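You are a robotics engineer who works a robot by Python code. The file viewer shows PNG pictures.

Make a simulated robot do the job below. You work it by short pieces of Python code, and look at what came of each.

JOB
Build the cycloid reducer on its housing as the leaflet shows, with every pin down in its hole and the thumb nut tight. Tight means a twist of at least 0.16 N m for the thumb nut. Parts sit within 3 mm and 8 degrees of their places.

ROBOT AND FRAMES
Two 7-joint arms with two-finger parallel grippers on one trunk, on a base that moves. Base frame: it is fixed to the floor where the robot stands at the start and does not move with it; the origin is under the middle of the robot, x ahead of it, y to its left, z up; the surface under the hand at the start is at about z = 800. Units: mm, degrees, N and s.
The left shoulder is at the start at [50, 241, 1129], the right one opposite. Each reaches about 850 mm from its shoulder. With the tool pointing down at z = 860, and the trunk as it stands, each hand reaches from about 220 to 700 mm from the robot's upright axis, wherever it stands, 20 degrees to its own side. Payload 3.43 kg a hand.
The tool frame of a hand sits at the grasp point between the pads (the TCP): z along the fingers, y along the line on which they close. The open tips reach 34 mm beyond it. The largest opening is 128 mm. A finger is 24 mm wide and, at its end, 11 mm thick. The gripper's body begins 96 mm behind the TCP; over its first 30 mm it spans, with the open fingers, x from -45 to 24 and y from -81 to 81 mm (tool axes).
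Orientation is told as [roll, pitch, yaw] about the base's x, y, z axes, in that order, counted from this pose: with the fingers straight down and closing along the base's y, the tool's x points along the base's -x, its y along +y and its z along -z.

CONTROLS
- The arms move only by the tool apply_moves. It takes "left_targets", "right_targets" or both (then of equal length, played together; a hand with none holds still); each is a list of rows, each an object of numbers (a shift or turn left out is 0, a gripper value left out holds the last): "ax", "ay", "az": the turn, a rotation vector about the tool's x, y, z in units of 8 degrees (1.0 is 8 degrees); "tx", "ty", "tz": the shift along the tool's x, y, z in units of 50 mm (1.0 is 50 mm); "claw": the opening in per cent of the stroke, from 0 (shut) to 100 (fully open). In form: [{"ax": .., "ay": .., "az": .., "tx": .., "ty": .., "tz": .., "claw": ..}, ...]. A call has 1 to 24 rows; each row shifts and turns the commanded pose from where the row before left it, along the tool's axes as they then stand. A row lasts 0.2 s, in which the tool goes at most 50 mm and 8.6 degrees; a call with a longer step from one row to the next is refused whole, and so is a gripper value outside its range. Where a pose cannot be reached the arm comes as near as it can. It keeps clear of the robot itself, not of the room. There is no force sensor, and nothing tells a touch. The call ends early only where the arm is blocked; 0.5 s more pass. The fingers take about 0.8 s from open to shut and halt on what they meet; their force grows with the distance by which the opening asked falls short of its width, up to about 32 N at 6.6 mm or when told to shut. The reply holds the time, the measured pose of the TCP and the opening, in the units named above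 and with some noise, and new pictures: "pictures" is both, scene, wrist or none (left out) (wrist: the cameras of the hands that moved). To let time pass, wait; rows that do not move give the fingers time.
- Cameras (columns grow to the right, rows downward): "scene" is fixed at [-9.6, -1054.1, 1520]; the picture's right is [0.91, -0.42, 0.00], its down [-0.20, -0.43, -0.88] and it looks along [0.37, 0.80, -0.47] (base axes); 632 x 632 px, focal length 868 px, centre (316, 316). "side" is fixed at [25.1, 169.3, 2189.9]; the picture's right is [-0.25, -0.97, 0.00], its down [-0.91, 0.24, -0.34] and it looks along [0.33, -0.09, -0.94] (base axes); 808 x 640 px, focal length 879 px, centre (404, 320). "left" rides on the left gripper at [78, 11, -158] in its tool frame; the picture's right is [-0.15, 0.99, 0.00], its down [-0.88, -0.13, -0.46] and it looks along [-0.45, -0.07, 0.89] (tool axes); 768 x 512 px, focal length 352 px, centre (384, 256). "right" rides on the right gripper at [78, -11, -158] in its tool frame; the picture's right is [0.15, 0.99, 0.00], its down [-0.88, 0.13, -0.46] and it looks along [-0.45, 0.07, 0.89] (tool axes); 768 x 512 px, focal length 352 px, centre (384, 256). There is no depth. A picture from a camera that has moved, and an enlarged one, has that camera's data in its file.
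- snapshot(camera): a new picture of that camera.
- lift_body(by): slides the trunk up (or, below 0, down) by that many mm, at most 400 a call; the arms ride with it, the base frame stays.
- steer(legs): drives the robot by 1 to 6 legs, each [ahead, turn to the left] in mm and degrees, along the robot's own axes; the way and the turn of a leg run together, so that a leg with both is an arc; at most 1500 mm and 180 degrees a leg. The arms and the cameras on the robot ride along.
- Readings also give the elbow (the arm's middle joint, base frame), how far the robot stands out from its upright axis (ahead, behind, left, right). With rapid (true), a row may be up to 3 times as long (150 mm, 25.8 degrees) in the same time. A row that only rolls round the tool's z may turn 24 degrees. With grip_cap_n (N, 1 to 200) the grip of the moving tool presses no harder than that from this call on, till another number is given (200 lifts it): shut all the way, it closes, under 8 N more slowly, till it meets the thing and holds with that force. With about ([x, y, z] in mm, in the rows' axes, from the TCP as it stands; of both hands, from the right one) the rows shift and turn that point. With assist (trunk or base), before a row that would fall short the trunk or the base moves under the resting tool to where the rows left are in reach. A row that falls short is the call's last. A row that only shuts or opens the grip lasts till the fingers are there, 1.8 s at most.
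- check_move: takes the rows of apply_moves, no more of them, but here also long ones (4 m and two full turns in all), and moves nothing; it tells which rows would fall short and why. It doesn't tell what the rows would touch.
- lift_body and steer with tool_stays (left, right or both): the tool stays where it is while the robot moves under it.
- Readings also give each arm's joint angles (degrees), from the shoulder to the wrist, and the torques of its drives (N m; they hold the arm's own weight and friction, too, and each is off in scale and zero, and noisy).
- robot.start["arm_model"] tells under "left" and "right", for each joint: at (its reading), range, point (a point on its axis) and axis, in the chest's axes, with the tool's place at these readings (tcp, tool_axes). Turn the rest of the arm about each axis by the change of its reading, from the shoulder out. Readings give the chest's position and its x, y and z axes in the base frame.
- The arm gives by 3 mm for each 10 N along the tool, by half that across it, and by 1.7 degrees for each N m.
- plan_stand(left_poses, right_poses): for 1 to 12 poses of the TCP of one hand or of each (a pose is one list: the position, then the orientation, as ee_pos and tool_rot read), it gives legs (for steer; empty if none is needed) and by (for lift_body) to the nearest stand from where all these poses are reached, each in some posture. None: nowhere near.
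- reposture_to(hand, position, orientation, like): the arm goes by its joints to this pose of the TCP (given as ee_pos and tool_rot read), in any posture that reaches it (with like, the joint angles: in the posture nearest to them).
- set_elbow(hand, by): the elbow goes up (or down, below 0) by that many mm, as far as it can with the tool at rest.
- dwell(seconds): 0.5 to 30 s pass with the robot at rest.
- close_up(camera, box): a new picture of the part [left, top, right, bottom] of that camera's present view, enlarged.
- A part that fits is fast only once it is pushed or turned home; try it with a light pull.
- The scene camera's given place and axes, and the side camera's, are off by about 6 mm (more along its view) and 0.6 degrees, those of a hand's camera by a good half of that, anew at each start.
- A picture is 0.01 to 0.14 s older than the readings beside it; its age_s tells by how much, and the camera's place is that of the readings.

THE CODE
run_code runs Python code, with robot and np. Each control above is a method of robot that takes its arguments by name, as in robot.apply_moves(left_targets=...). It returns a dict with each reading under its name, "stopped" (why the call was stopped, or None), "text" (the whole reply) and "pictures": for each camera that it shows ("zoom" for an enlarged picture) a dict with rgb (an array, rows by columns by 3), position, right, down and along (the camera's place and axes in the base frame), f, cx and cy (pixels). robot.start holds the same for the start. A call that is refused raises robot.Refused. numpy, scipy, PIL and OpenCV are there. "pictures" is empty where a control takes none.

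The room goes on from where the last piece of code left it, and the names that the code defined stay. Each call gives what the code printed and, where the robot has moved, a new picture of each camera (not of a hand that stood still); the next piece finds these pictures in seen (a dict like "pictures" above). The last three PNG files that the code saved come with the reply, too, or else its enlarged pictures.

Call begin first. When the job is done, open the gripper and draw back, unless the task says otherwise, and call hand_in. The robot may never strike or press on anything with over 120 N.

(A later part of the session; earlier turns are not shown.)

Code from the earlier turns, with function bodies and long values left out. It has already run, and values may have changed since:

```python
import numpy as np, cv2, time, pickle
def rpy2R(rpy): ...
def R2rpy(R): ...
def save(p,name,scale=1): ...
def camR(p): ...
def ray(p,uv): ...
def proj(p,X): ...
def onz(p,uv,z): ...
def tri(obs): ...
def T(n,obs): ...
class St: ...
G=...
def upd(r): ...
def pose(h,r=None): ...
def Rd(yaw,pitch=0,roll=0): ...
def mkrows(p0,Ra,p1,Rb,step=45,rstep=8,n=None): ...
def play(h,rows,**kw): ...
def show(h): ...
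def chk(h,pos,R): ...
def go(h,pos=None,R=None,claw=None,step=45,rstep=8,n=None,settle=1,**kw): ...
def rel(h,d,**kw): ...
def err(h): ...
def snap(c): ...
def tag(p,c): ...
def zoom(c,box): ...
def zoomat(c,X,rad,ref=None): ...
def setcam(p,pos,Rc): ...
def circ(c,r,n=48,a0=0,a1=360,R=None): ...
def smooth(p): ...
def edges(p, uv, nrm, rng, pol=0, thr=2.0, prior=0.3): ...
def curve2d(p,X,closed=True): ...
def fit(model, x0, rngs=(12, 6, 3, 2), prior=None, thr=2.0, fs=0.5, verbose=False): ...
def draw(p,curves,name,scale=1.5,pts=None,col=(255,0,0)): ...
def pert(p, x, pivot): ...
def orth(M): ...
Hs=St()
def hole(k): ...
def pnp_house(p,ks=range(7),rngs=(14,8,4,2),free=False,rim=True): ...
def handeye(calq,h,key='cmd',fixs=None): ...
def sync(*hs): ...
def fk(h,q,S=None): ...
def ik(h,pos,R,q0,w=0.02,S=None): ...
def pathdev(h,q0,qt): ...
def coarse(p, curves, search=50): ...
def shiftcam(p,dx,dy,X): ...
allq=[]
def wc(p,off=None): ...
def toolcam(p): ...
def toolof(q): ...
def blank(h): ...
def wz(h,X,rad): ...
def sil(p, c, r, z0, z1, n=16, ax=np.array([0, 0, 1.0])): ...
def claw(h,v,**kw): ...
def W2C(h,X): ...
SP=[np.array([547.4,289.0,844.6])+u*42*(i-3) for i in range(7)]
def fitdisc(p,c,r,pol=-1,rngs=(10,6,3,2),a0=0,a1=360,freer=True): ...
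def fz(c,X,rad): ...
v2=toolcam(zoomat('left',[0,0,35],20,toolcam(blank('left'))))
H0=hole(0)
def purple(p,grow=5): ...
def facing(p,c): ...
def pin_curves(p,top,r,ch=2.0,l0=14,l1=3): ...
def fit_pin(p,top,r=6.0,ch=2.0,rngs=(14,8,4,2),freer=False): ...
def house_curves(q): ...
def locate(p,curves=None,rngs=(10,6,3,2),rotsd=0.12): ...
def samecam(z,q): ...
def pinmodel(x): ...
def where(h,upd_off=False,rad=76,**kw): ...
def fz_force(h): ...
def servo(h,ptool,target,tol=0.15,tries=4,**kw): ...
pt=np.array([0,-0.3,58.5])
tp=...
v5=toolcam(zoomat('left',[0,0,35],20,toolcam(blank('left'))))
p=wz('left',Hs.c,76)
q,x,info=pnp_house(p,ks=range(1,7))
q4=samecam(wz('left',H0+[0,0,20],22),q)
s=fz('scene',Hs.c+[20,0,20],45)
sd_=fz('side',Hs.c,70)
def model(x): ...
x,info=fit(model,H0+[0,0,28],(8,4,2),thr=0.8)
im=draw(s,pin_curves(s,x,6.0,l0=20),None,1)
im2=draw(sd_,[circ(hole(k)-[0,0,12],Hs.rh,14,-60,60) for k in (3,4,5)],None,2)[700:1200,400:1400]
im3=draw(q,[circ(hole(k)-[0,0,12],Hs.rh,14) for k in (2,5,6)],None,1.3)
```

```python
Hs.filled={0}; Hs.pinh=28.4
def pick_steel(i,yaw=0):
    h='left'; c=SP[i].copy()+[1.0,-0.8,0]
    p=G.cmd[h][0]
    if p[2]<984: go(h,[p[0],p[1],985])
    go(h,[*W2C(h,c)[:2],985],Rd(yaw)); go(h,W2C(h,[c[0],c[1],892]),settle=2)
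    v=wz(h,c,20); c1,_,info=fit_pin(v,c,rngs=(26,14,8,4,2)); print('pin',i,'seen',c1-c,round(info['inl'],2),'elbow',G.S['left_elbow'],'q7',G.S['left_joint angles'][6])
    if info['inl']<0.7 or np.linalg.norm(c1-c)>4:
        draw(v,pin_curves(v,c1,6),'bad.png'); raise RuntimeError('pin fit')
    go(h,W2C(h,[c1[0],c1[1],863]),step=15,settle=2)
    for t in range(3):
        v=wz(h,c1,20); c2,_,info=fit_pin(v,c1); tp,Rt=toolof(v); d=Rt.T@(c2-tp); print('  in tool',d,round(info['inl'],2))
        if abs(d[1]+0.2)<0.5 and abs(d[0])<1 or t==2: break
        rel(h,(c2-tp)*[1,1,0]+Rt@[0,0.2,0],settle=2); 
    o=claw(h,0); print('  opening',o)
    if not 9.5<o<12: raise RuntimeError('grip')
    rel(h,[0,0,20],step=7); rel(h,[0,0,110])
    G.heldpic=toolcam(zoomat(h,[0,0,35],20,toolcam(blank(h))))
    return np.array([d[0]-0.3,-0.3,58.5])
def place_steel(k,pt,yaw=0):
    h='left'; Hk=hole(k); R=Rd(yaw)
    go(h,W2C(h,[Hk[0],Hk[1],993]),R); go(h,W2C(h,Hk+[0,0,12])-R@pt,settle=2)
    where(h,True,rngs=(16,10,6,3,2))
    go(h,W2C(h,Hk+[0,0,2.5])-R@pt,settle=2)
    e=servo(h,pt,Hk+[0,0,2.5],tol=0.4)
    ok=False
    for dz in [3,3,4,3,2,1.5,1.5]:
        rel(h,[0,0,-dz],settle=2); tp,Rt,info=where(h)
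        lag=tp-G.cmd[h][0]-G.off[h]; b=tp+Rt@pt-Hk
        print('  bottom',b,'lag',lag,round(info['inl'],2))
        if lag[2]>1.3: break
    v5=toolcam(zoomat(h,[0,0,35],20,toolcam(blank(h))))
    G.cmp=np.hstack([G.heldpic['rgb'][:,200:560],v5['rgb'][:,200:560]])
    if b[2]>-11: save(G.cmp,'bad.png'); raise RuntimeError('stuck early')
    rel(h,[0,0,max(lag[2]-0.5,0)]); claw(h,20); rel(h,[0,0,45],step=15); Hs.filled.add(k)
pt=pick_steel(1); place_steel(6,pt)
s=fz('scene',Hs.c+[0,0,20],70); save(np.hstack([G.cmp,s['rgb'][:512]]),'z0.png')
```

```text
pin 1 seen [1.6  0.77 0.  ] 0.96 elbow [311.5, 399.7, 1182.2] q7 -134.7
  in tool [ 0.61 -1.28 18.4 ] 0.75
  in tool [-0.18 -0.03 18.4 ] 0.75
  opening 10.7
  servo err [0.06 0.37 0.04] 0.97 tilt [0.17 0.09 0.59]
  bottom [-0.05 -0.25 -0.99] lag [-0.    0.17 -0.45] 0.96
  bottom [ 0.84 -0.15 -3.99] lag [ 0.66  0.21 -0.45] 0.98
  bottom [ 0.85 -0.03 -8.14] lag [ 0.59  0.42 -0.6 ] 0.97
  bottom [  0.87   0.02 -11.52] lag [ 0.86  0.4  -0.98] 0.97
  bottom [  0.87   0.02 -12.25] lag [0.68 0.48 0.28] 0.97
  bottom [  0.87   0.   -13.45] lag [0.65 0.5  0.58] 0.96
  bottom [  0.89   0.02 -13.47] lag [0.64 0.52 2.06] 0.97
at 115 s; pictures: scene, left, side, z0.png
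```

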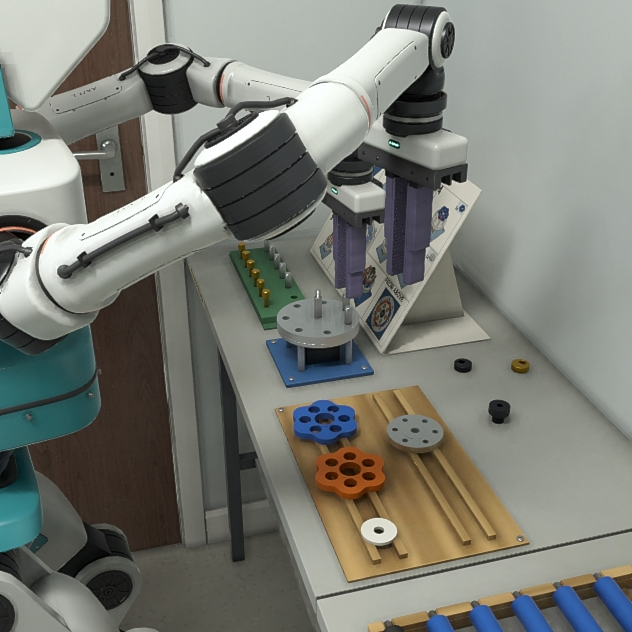

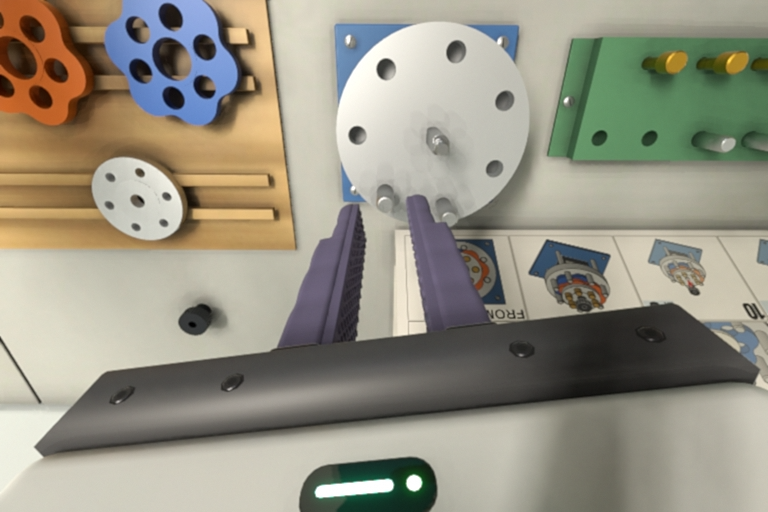

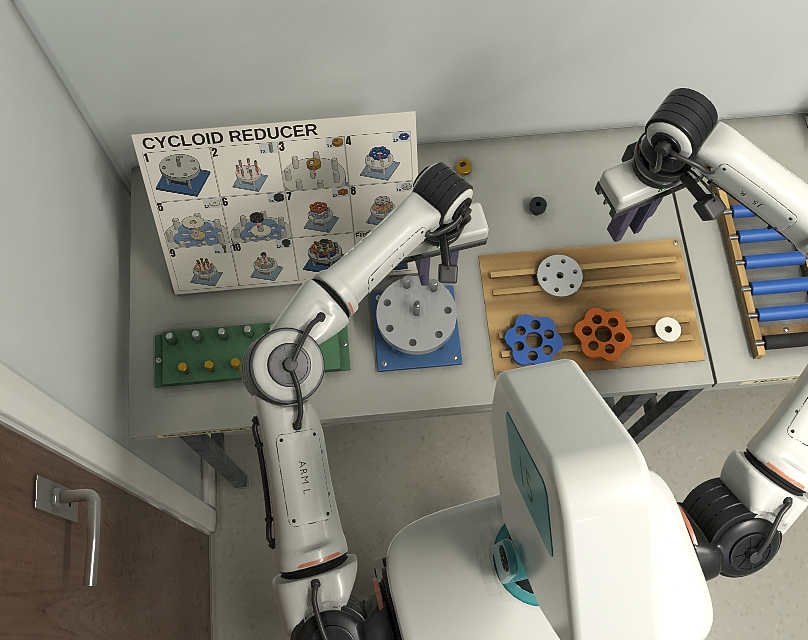

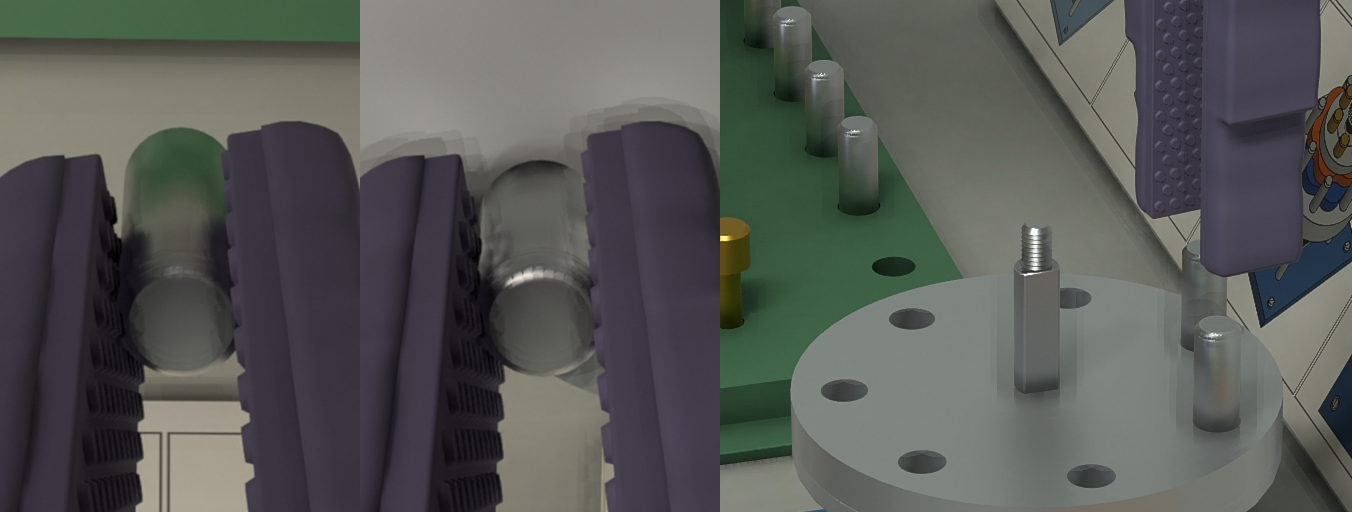

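```python
for i,k in [(2,1),(3,5)]:
    pt=pick_steel(i,10); pt[0]+=0.7; pt[2]=58; place_steel(k,pt,10)
s=fz('scene',Hs.c+[0,0,20],70); save(np.hstack([G.cmp,s['rgb'][:512]]),'z0.png')
```

```text
pin 2 seen [ 0.66 -0.9   0.  ] 0.95 elbow [298.6, 417.9, 1180.5] q7 -131.2
  in tool [-0.29  1.08 18.4 ] 0.88
  in tool [ 0.78 -0.49 18.4 ] 1.0
  opening 10.8
  servo err [ 0.25  0.59 -0.09] 0.98 tilt [-0.17 -0.04 10.42]
  servo err [0.1  0.41 0.17] 0.99 tilt [-0.21 -0.01 10.41]
  servo err [0.07 0.37 0.1 ] 0.98 tilt [-0.21 -0.02 10.41]
  bottom [ 0.31  0.07 -0.21] lag [0.4  0.46 0.39] 0.98
  bottom [ 0.14 -0.01 -3.67] lag [ 0.24  0.38 -0.07] 0.99
  bottom [ 0.04 -0.04 -7.11] lag [0.14 0.35 0.49] 0.98
  bottom [  0.08  -0.   -10.78] lag [ 0.17  0.39 -0.18] 0.98
  bottom [  0.29  -0.22 -11.56] lag [0.37 0.1  1.04] 0.97
  bottom [  0.29  -0.3  -12.78] lag [0.34 0.1  1.33] 0.96
pin 3 seen [-0.4   0.11  0.  ] 0.98 elbow [287.0, 433.9, 1180.8] q7 -137.2
  in tool [-0.31  0.96 18.4 ] 1.0
  in tool [-0.21 -0.97 18.4 ] 1.0
  in tool [ 0.62 -0.21 18.4 ] 1.0
  opening 10.4
  servo err [-0.35 -0.21  0.53] 0.93 tilt [-0.03 -0.02 10.4 ]
  servo err [-0.33 -0.16 -0.54] 0.93 tilt [-0.1  -0.03 10.39]
  servo err [ 0.8   0.26 -0.41] 0.95 tilt [-0.12 -0.06 10.39]
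  servo err [-0.17  0.33  0.21] 0.93 tilt [-0.04  0.01 10.39]
  bottom [ 0.24 -0.14 -0.63] lag [0.01 0.29 0.09] 0.92
  bottom [-0.01 -0.2  -3.84] lag [-0.2   0.24 -0.13] 0.93
  bottom [-0.07 -0.27 -7.2 ] lag [-0.29  0.19  0.51] 0.93
  bottom [ -0.14  -0.06 -10.15] lag [-0.3   0.45  0.56] 0.93
  bottom [ -0.1   -0.04 -11.49] lag [-0.32  0.44  1.22] 0.94
  bottom [ -0.1   -0.12 -11.51] lag [-0.17  0.22  2.7 ] 0.92
at 158 s; pictures: scene, left, side, z0.png
```

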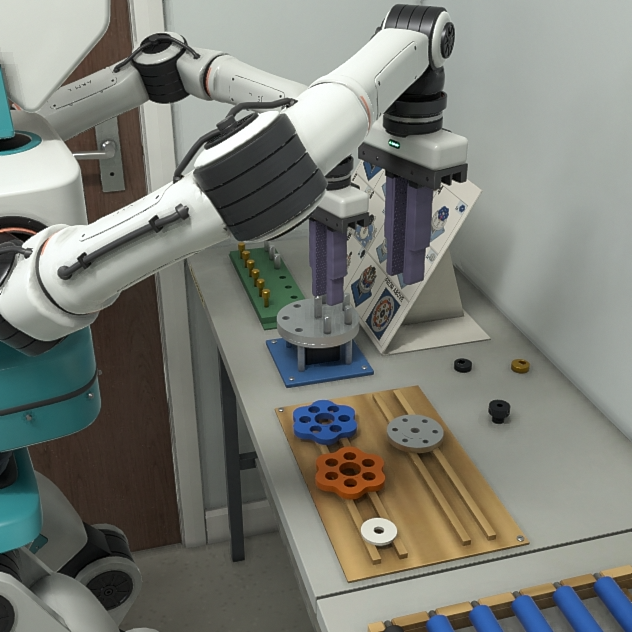

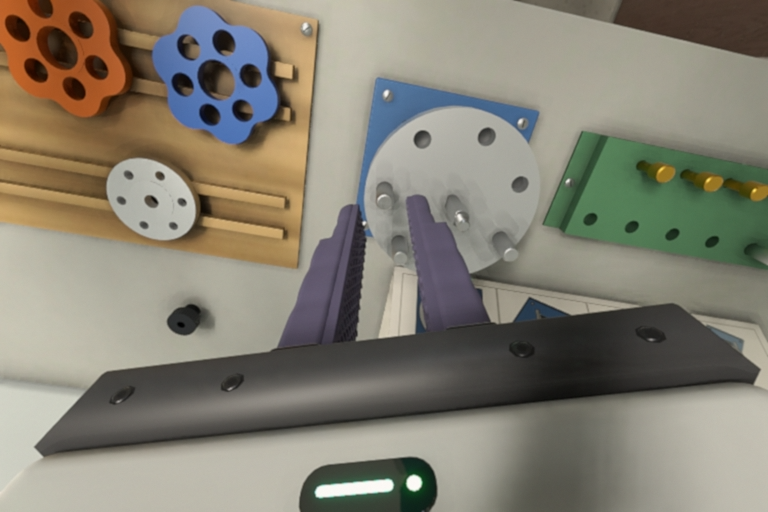

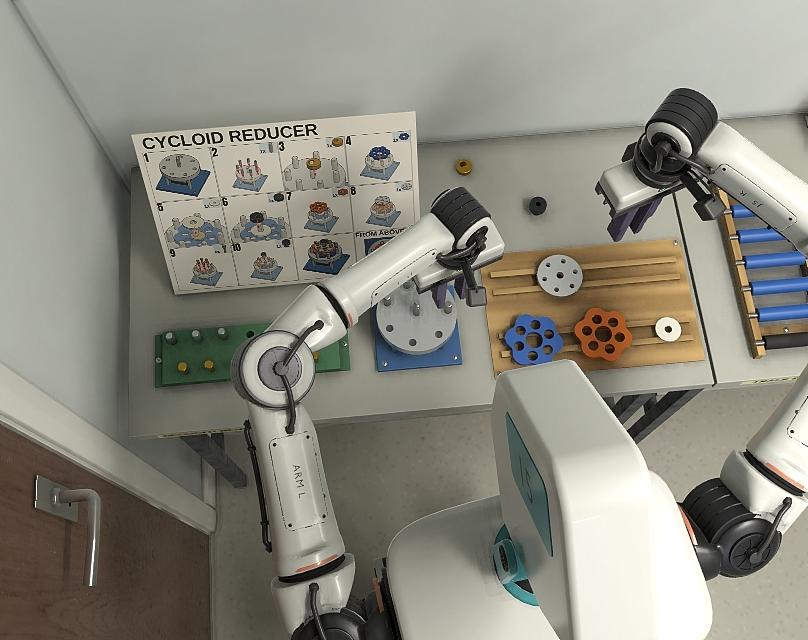

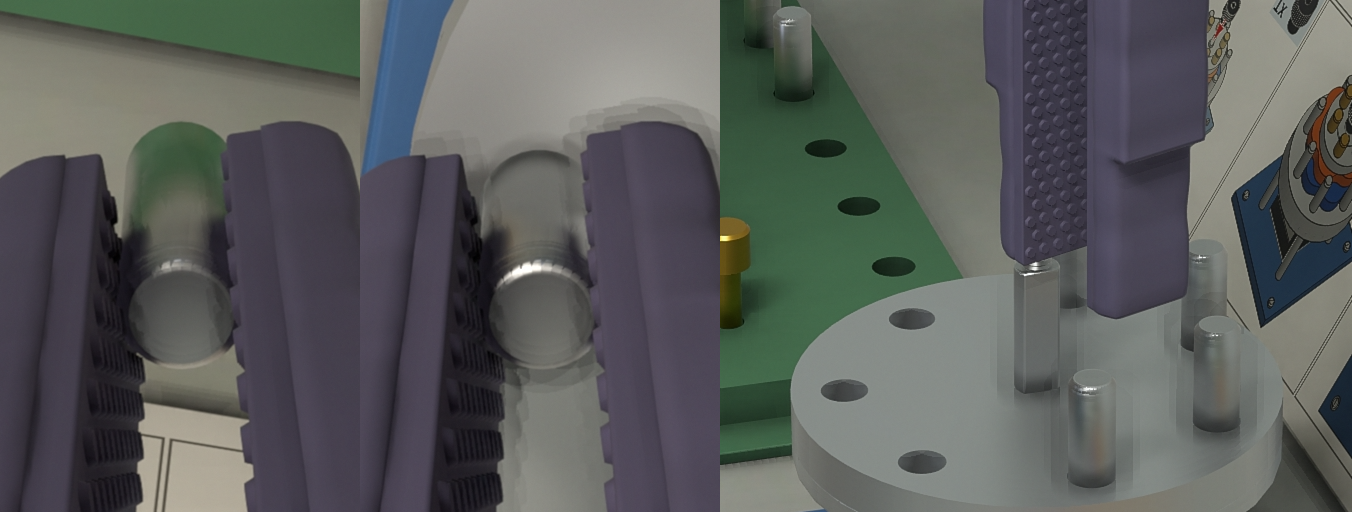

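```python
for i,k in [(4,2),(5,4),(6,3)]:
    pt=pick_steel(i,10); pt[0]+=0.7; pt[2]=58; place_steel(k,pt,10)
go('left',[470,200,1030],Rd(0))
s=fz('scene',Hs.c+[0,0,20],70); sd_=fz('side',Hs.c+[0,0,10],70)
draw(s,[X for k in range(7) for X in pin_curves(s,hole(k)+[0,0,28.6],6)[:1]],'z0.png',1.5);
```

```text
pin 4 seen [-0.51  2.    0.  ] 0.93 elbow [281.9, 442.6, 1174.5] q7 -143.7
  in tool [ 0.37 -1.42 18.4 ] 1.0
  in tool [-0.16  0.14 18.4 ] 1.0
  opening 10.8
  servo err [-0.54  0.42 -0.71] 0.96 tilt [-0.17 -0.23 10.35]
  servo err [ 0.18 -0.22 -0.39] 0.99 tilt [-0.16 -0.15 10.39]
  bottom [-0.64 -0.66 -0.2 ] lag [-0.46 -0.95 -0.09] 0.94
  bottom [-0.25 -0.17 -3.6 ] lag [-0.06 -0.41 -0.49] 0.98
  bottom [-0.18 -0.32 -7.98] lag [ 0.02 -0.57 -0.86] 0.96
  bottom [  0.01  -0.43 -10.41] lag [ 0.14 -0.68 -0.3 ] 0.94
  bottom [  0.05  -0.4  -11.55] lag [ 0.17 -0.65  0.57] 0.95
  bottom [  0.05  -0.42 -11.53] lag [ 0.11 -0.68  2.09] 0.95
pin 5 seen [-0.38  1.81  0.  ] 0.98 elbow [272.9, 451.5, 1174.7] q7 -150.5
  in tool [-0.12 -0.51 18.4 ] 1.0
  opening 10.3
  servo err [-0.72  0.26 -1.56] 0.91 tilt [-0.31 -0.04 10.42]
  servo err [-0.26 -0.16  0.57] 0.89 tilt [-0.33  0.06 10.41]
  servo err [-0.27 -0.3  -0.2 ] 0.88 tilt [-0.3   0.01 10.42]
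  servo err [-0.27 -0.25 -0.23] 0.85 tilt [-0.3   0.04 10.43]
  bottom [-0.15 -0.67 -0.16] lag [-0.45 -0.82  0.11] 0.87
  bottom [-0.08 -0.37 -3.67] lag [-0.65 -0.44 -0.4 ] 0.91
  bottom [-0.16 -0.4  -7.33] lag [-0.7  -0.45 -0.06] 0.87
  bottom [-0.25 -0.16 -9.78] lag [-0.92 -0.16  0.49] 0.9
  bottom [ -0.16  -0.12 -11.07] lag [-0.83 -0.12  1.2 ] 0.89
  bottom [ -0.25  -0.19 -10.9 ] lag [-0.73 -0.22  2.87] 0.9
Traceback (most recent call last):
  File "code36", line 2, in <module>
    pt=pick_steel(i,10); pt[0]+=0.7; pt[2]=58; place_steel(k,pt,10)
                                               ~~~~~~~~~~~^^^^^^^^^
  File "code34", line 34, in place_steel
    if b[2]>-11: save(G.cmp,'bad.png'); raise RuntimeError('stuck early')
                                        ^^^^^^^^^^^^^^^^^^^^^^^^^^^^^^^^^
RuntimeError: stuck early
at 197 s; pictures: scene, left, side, bad.png
```

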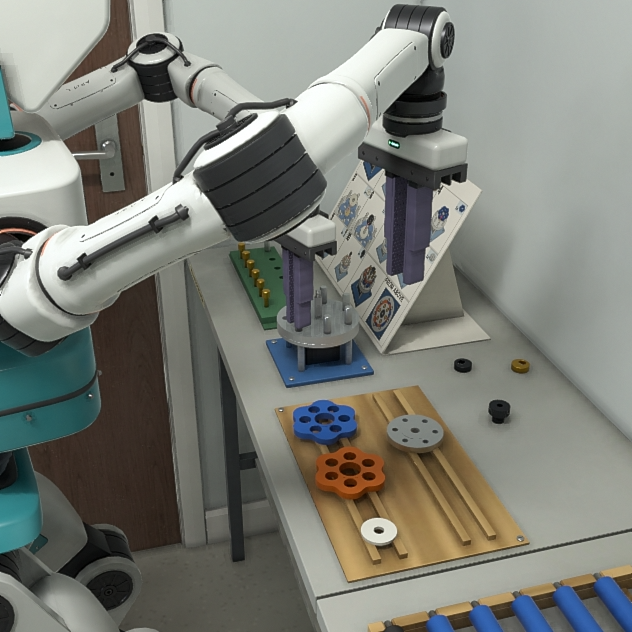

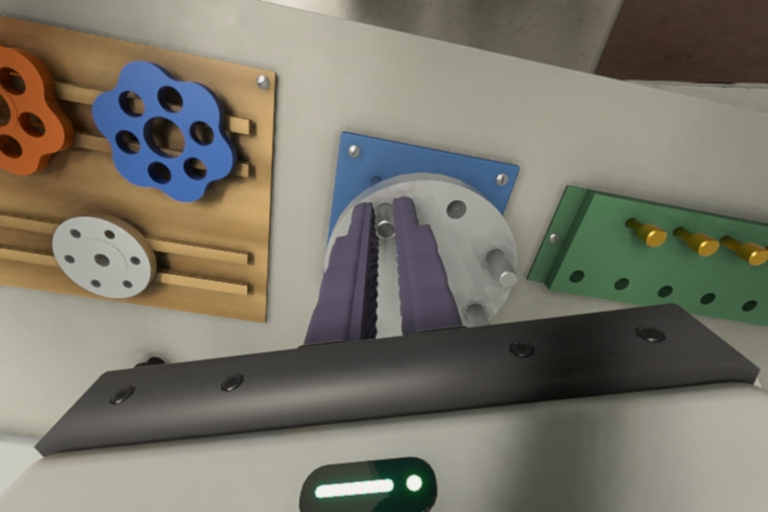

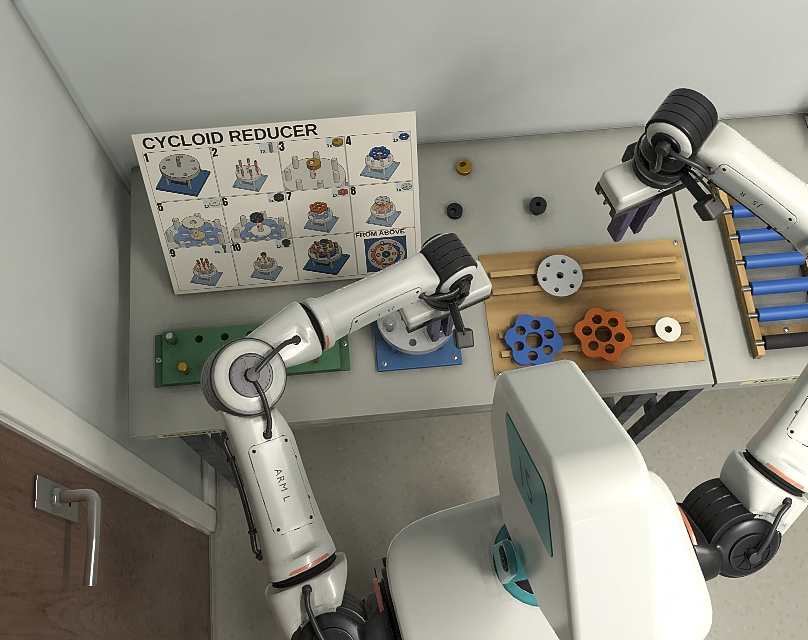

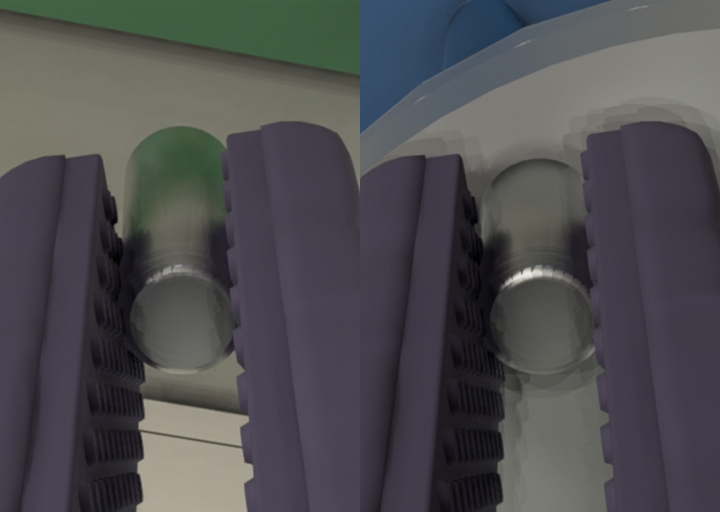

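```python
rel('left',[0,0,2.3]); claw('left',20); rel('left',[0,0,45],step=15); Hs.filled.add(4)
pt=pick_steel(6,10); pt[0]+=0.7; pt[2]=58.5
try:
    place_steel(3,pt,10)
    go('left',[470,200,1030],Rd(0))
finally:
    s=fz('scene',Hs.c+[0,0,20],70); sd_=fz('side',Hs.c+[0,0,10],70)
    draw(s,[X for k in range(7) for X in pin_curves(s,hole(k)+[0,0,28.6],6)[:1]],'z0.png',1.5);
```

```text
pin 6 seen [-0.2   1.72  0.  ] 1.0 elbow [273.9, 452.6, 1160.9] q7 -158.0
  in tool [ 0.31  0.82 18.4 ] 1.0
  in tool [ 0.16 -0.49 18.4 ] 1.0
  opening 10.6
  servo err [0.06 0.16 0.46] 0.91 tilt [ 0.11  0.18 10.34]
  bottom [ 0.23 -0.15 -0.19] lag [0.32 0.03 0.77] 0.91
  bottom [ 0.23 -0.15 -3.  ] lag [0.29 0.02 0.96] 0.91
  bottom [ 0.09 -0.08 -7.37] lag [0.14 0.07 0.59] 0.9
  bottom [  0.09  -0.1  -10.71] lag [0.14 0.07 0.25] 0.87
  bottom [  0.12  -0.15 -12.59] lag [0.09 0.03 0.37] 0.86
  bottom [  0.09  -0.18 -12.62] lag [0.04 0.03 1.84] 0.86
at 223 s; pictures: scene, left, side, z0.png
```

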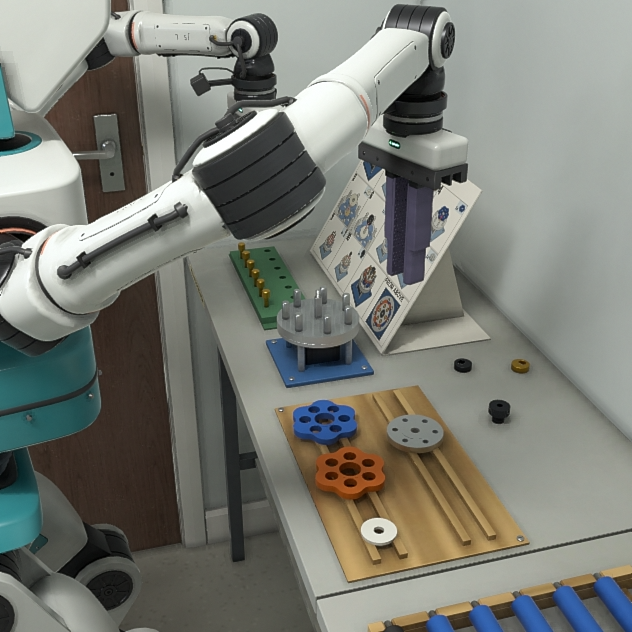

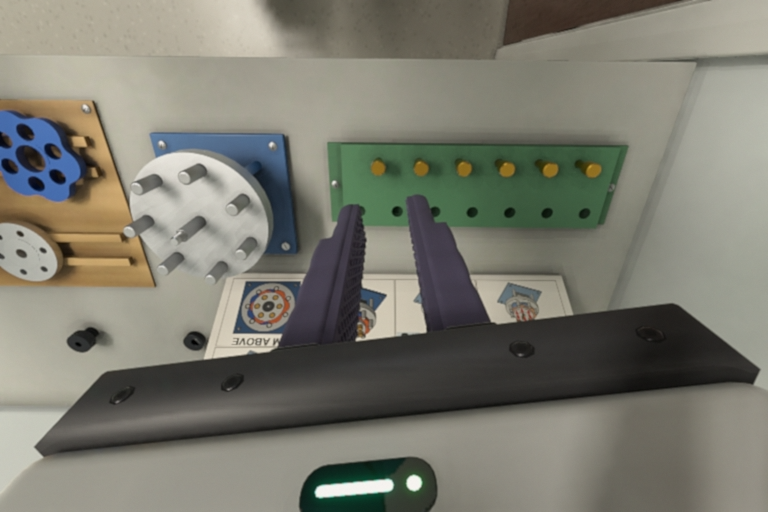

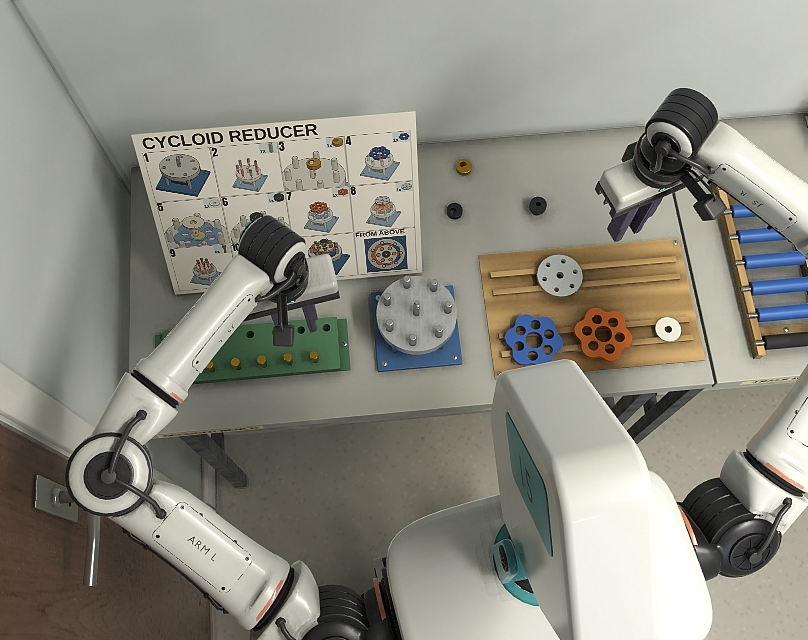

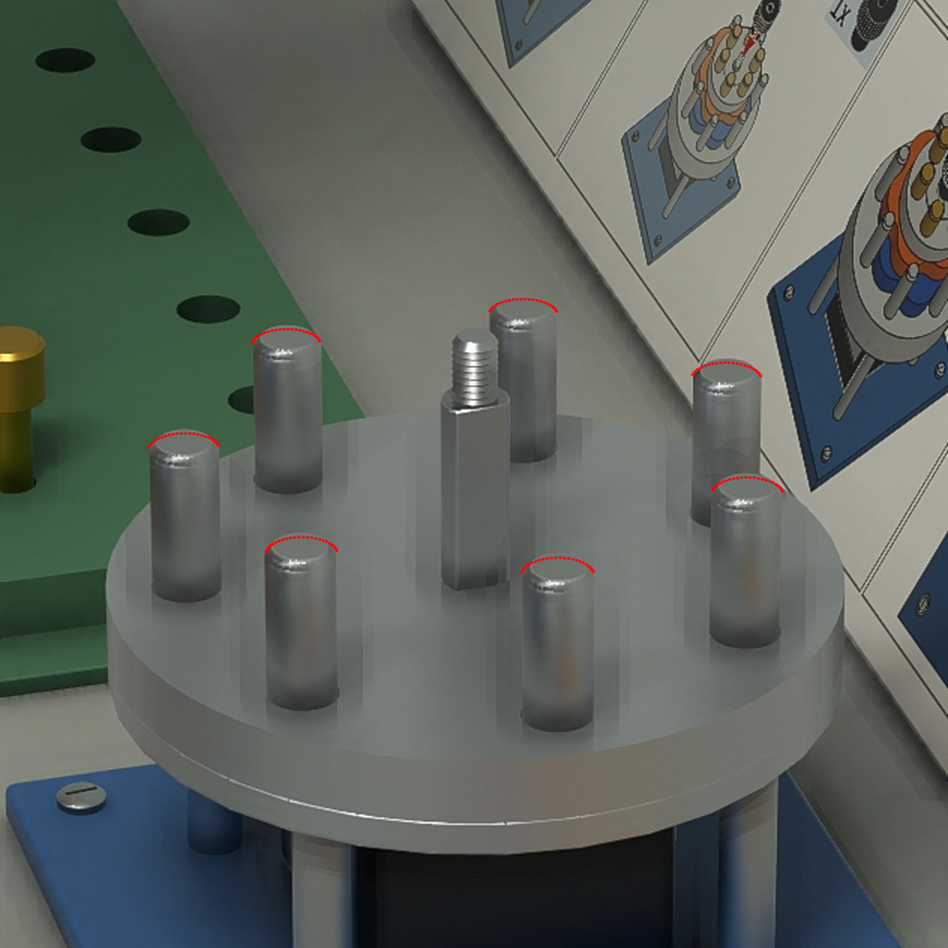

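```python
s=fz('scene',Hs.c+[0,0,25],30); sd_=fz('side',Hs.c+[0,0,25],30)
def Dshape(c,r,df,th,n=24):
    a=np.degrees(np.arccos(df/r)); arc=circ(c,r,n,th+a,th+360-a)
    return arc,np.linspace(arc[-1],arc[0],10)[1:-1]
def shaft_curves(p,x):
    r,df,th,zs,zt=x; a=np.degrees(np.arccos(df/r))
    arc,fl=Dshape(Hs.c+[0,0,zs],r,df,th); arc0,fl0=Dshape(Hs.c,r,df,th)
    return [arc,fl,fl0,np.linspace(arc0[0],arc[0],8),np.linspace(arc0[-1],arc[-1],8),circ(Hs.c+[0,0,zt],3,12)]
x=[6,4.4,-99.6,36,48]
def crop(p,cs,X,half,sc_):
    im=draw(p,cs,None,sc_); uv=(proj(p,X)*sc_).astype(int); im=np.pad(im,((half,half),(half,half),(0,0)))
    return im[uv[1]:uv[1]+2*half,uv[0]:uv[0]+2*half]
ims=[crop(s,shaft_curves(s,x),Hs.c+[0,0,24],250,2.4),crop(sd_,shaft_curves(sd_,x),Hs.c+[0,0,24],250,3.5)]
ims+=[crop(allq[i],shaft_curves(allq[i],x),Hs.c+[0,0,24],250,5) for i in (5,7,8,12)]
save(np.vstack([np.hstack(ims[:3]),np.hstack(ims[3:])]),'z0.png')
```

```text
at 223 s; pictures: z0.png
```

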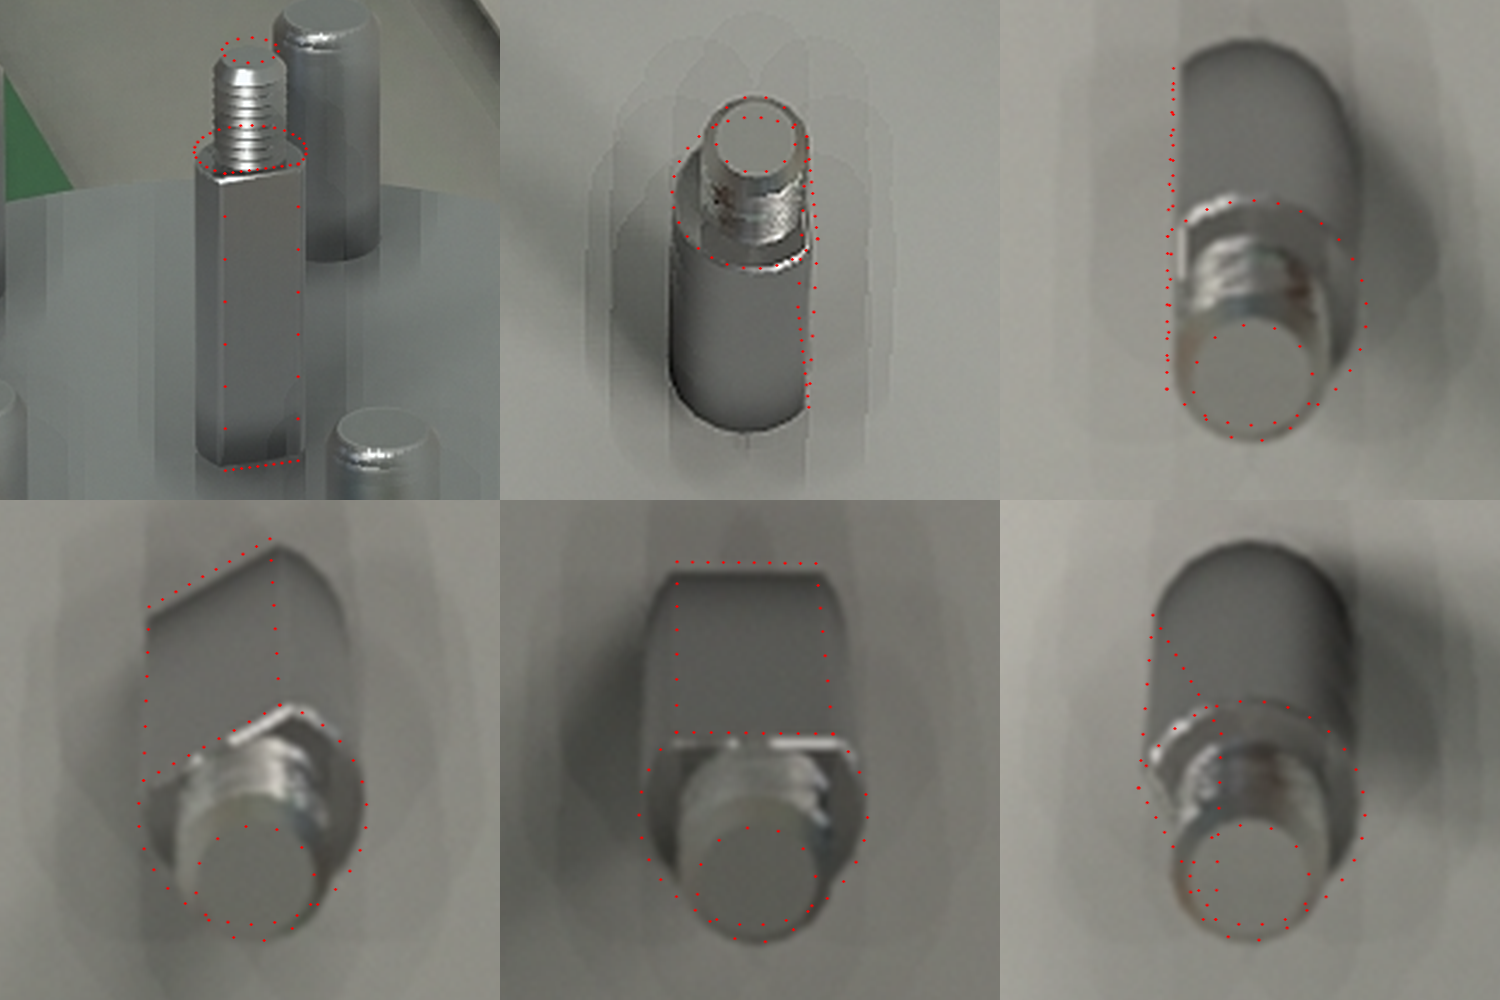

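```python
Hs.th=Hs.ph+5*360/7-360; Hs.df=4.0; Hs.zs=35.0; Hs.zt=47.3
print(Hs.th)
try:
    print(robot.plan_stand(right_poses=[[775,-130,837,0,0,-10],[775,-130,950,0,0,-10],[494,20,920,0,0,-10],[494,20,1000,0,0,-10]]))
except Exception as e: print(e)
scn=setcam(seen['scene'],*G.FIX['scene']); sdn=setcam(seen['side'],*G.FIX['side'])
def ony(p,uv,y):
    o,d=ray(p,uv); return o+d*(y-o[1])/d[1]
for n,uv in [('waist',(103,400)),('chest',(82,200)),('hip',(44,520)),('wheel',(140,585))]:
    print(n,[ony(scn,uv,y) for y in (-100,0,100,200)])
for uv in [(130,437),(495,410),(715,389)]: print('front edge',onz(sdn,uv,800))
for uv in [(430,143),(660,125)]: print('back edge',onz(sdn,uv,800))
T('gold cam',[(scn,(520,363.5)),(sdn,(463,165))]);T('black cam',[(scn,(463,363)),(sdn,(454,210))]);T('nut',[(scn,(499.5,405.5)),(sdn,(538,203))])
go('right',[380,-200,1100],Rd(0,35)); show('right'); claw('right',100)
p=wc(snap('right')); save(p,'z0.png',1.5); G.floorpic=p
```

```text
-99.60714285714283
{'stopped': None, 'text': 'legs: [[0.0, 26.6], [167.7, 0.0], [0.0, 3.4]]\nby: -100.0', 'legs': [[0.0, 26.6], [167.7, 0.0], [0.0, 3.4]], 'by': -100.0, 'pictures': {}}
waist [array([ 133.76, -100.  ,  899.54]), array([149.54,   0.  , 834.57]), array([165.33, 100.  , 769.6 ]), array([181.11, 200.  , 704.63])]
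chest [array([ 141.8 , -100.  , 1167.39]), array([ 158.43,    0.  , 1130.67]), array([ 175.06,  100.  , 1093.94]), array([ 191.69,  200.  , 1057.22])]
hip [array([  36.65, -100.  ,  738.45]), array([ 42.18,   0.  , 656.48]), array([ 47.72, 100.  , 574.52]), array([ 53.26, 200.  , 492.56])]
wheel [array([ 149.  , -100.  ,  572.58]), array([166.39,   0.  , 473.13]), array([183.78, 100.  , 373.67]), array([201.17, 200.  , 274.22])]
front edge [435.29 510.61 800.  ]
front edge [326.85 -67.08 800.  ]
front edge [ 267.74 -424.68  800.  ]
back edge [832.08 -98.48 800.  ]
back edge [ 760.18 -514.73  800.  ]
gold cam [ 766.55 -140.82  809.89] [1.2 1.2]
black cam [ 686.28 -101.13  809.48] [0. 0.]
nut [ 652.58 -241.67  826.36] [1.1 1.1]
right t 224.3 pos [379.9, -200.2, 1099.8] rot [-0.3, 35.0, -0.3] open 19.1 q [126.6, 31.0, -117.3, 79.7, -34.1, 115.4, -132.9] chest [-0.3, -1.2, 1126.5]
at 226 s; pictures: scene, right, side, z0.png
```

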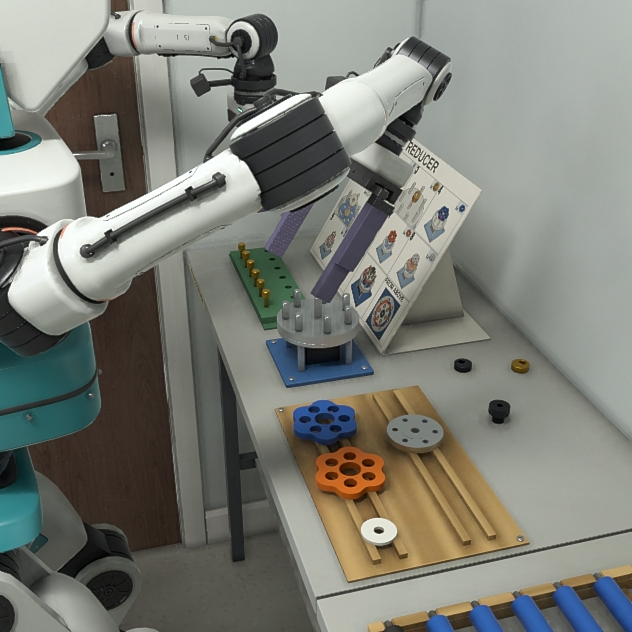

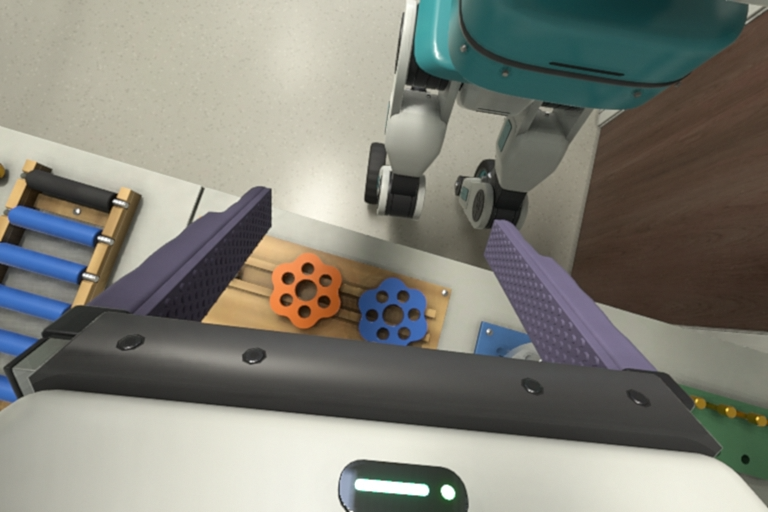

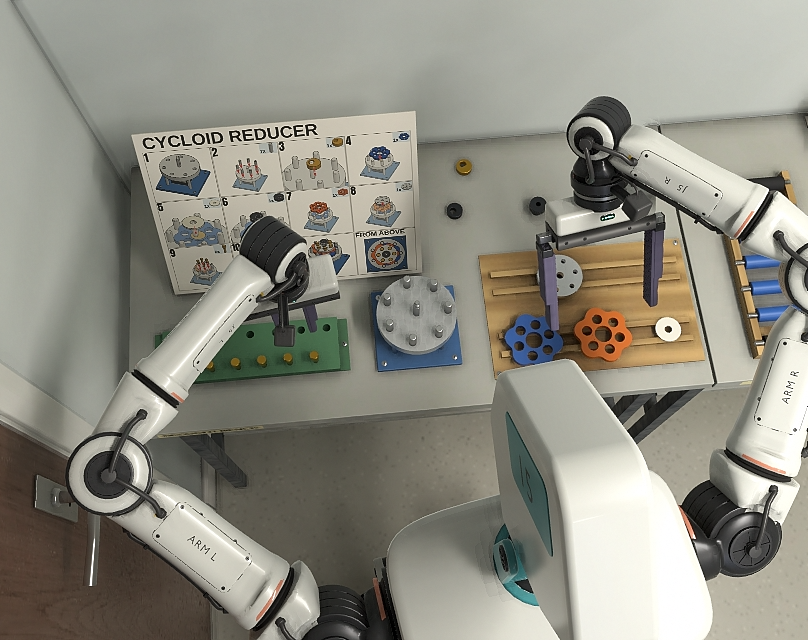

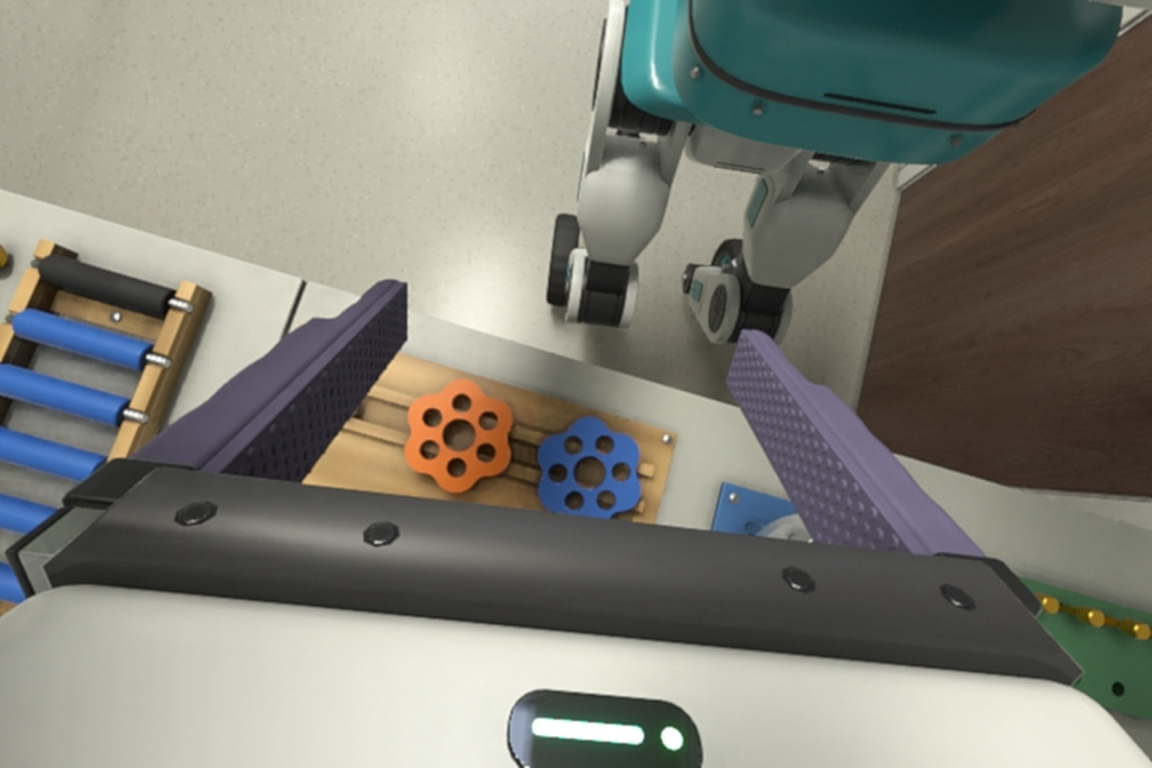

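```python
go('right',[400,-260,1060],Rd(-15)); 
go('left',[420,70,1080],Rd(0)); print(G.S['left_elbow'],G.S['stands out'])
r=upd(robot.steer(legs=[[100,15]])); print(r['text']); sync()
G.off={'left':np.zeros(3),'right':np.zeros(3)}
def plane(p,uv1,uv2):
    o,d1=ray(p,uv1);_,d2=ray(p,uv2); n=np.cross(d1,d2); return n/np.linalg.norm(n),o
z1=setcam(zoom('side',[0,0,200,200]),*G.FIX['side']); save(z1,'z0.png',1)
z2=setcam(zoom('scene',[380,0,632,330]),*G.FIX['scene']); save(z2,'z1.png',1)
```

```text
[293.8, 339.2, 1289.8] [466.0, 280.0, 403.0, 545.0]
time: 230.7
left_ee_pos: [487.8, 189.5, 1081.8]
left_tool_rot: [0.0, 0.1, 15.0]
left_opening: 25.6
left_joint angles: [124.8, 22.4, -99.9, 92.6, -58.0, 92.8, -112.0]
left_joint torques: [11.6, 0.17, 5.06, -2.94, -0.03, 0.01, 0.01]
left_elbow: [292.6, 419.1, 1290.7]
right_ee_pos: [551.9, -135.1, 1059.6]
right_tool_rot: [0.1, -0.1, -0.3]
right_opening: 127.7
right_joint angles: [141.6, 51.6, -122.7, 108.9, -58.8, 90.7, -116.3]
right_joint torques: [9.15, -4.2, 5.31, -2.91, 0.09, 0.02, -0.05]
right_elbow: [403.9, -395.9, 1280.6]
trunk travel left (down, up): [-298.0, 103.0]
robot x, y, heading: [100.0, 12.8, 15.0]
stands out: [466.0, 280.0, 404.0, 546.0]
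chest position: [97.6, 13.1, 1126.0]
chest axes: [[0.9659, 0.2591, -0.0001], [-0.2591, 0.9659, 0.0], [0.0001, 0.0, 1.0]]
at 231 s; pictures: scene, right, left, side, z0.png, z1.png
```

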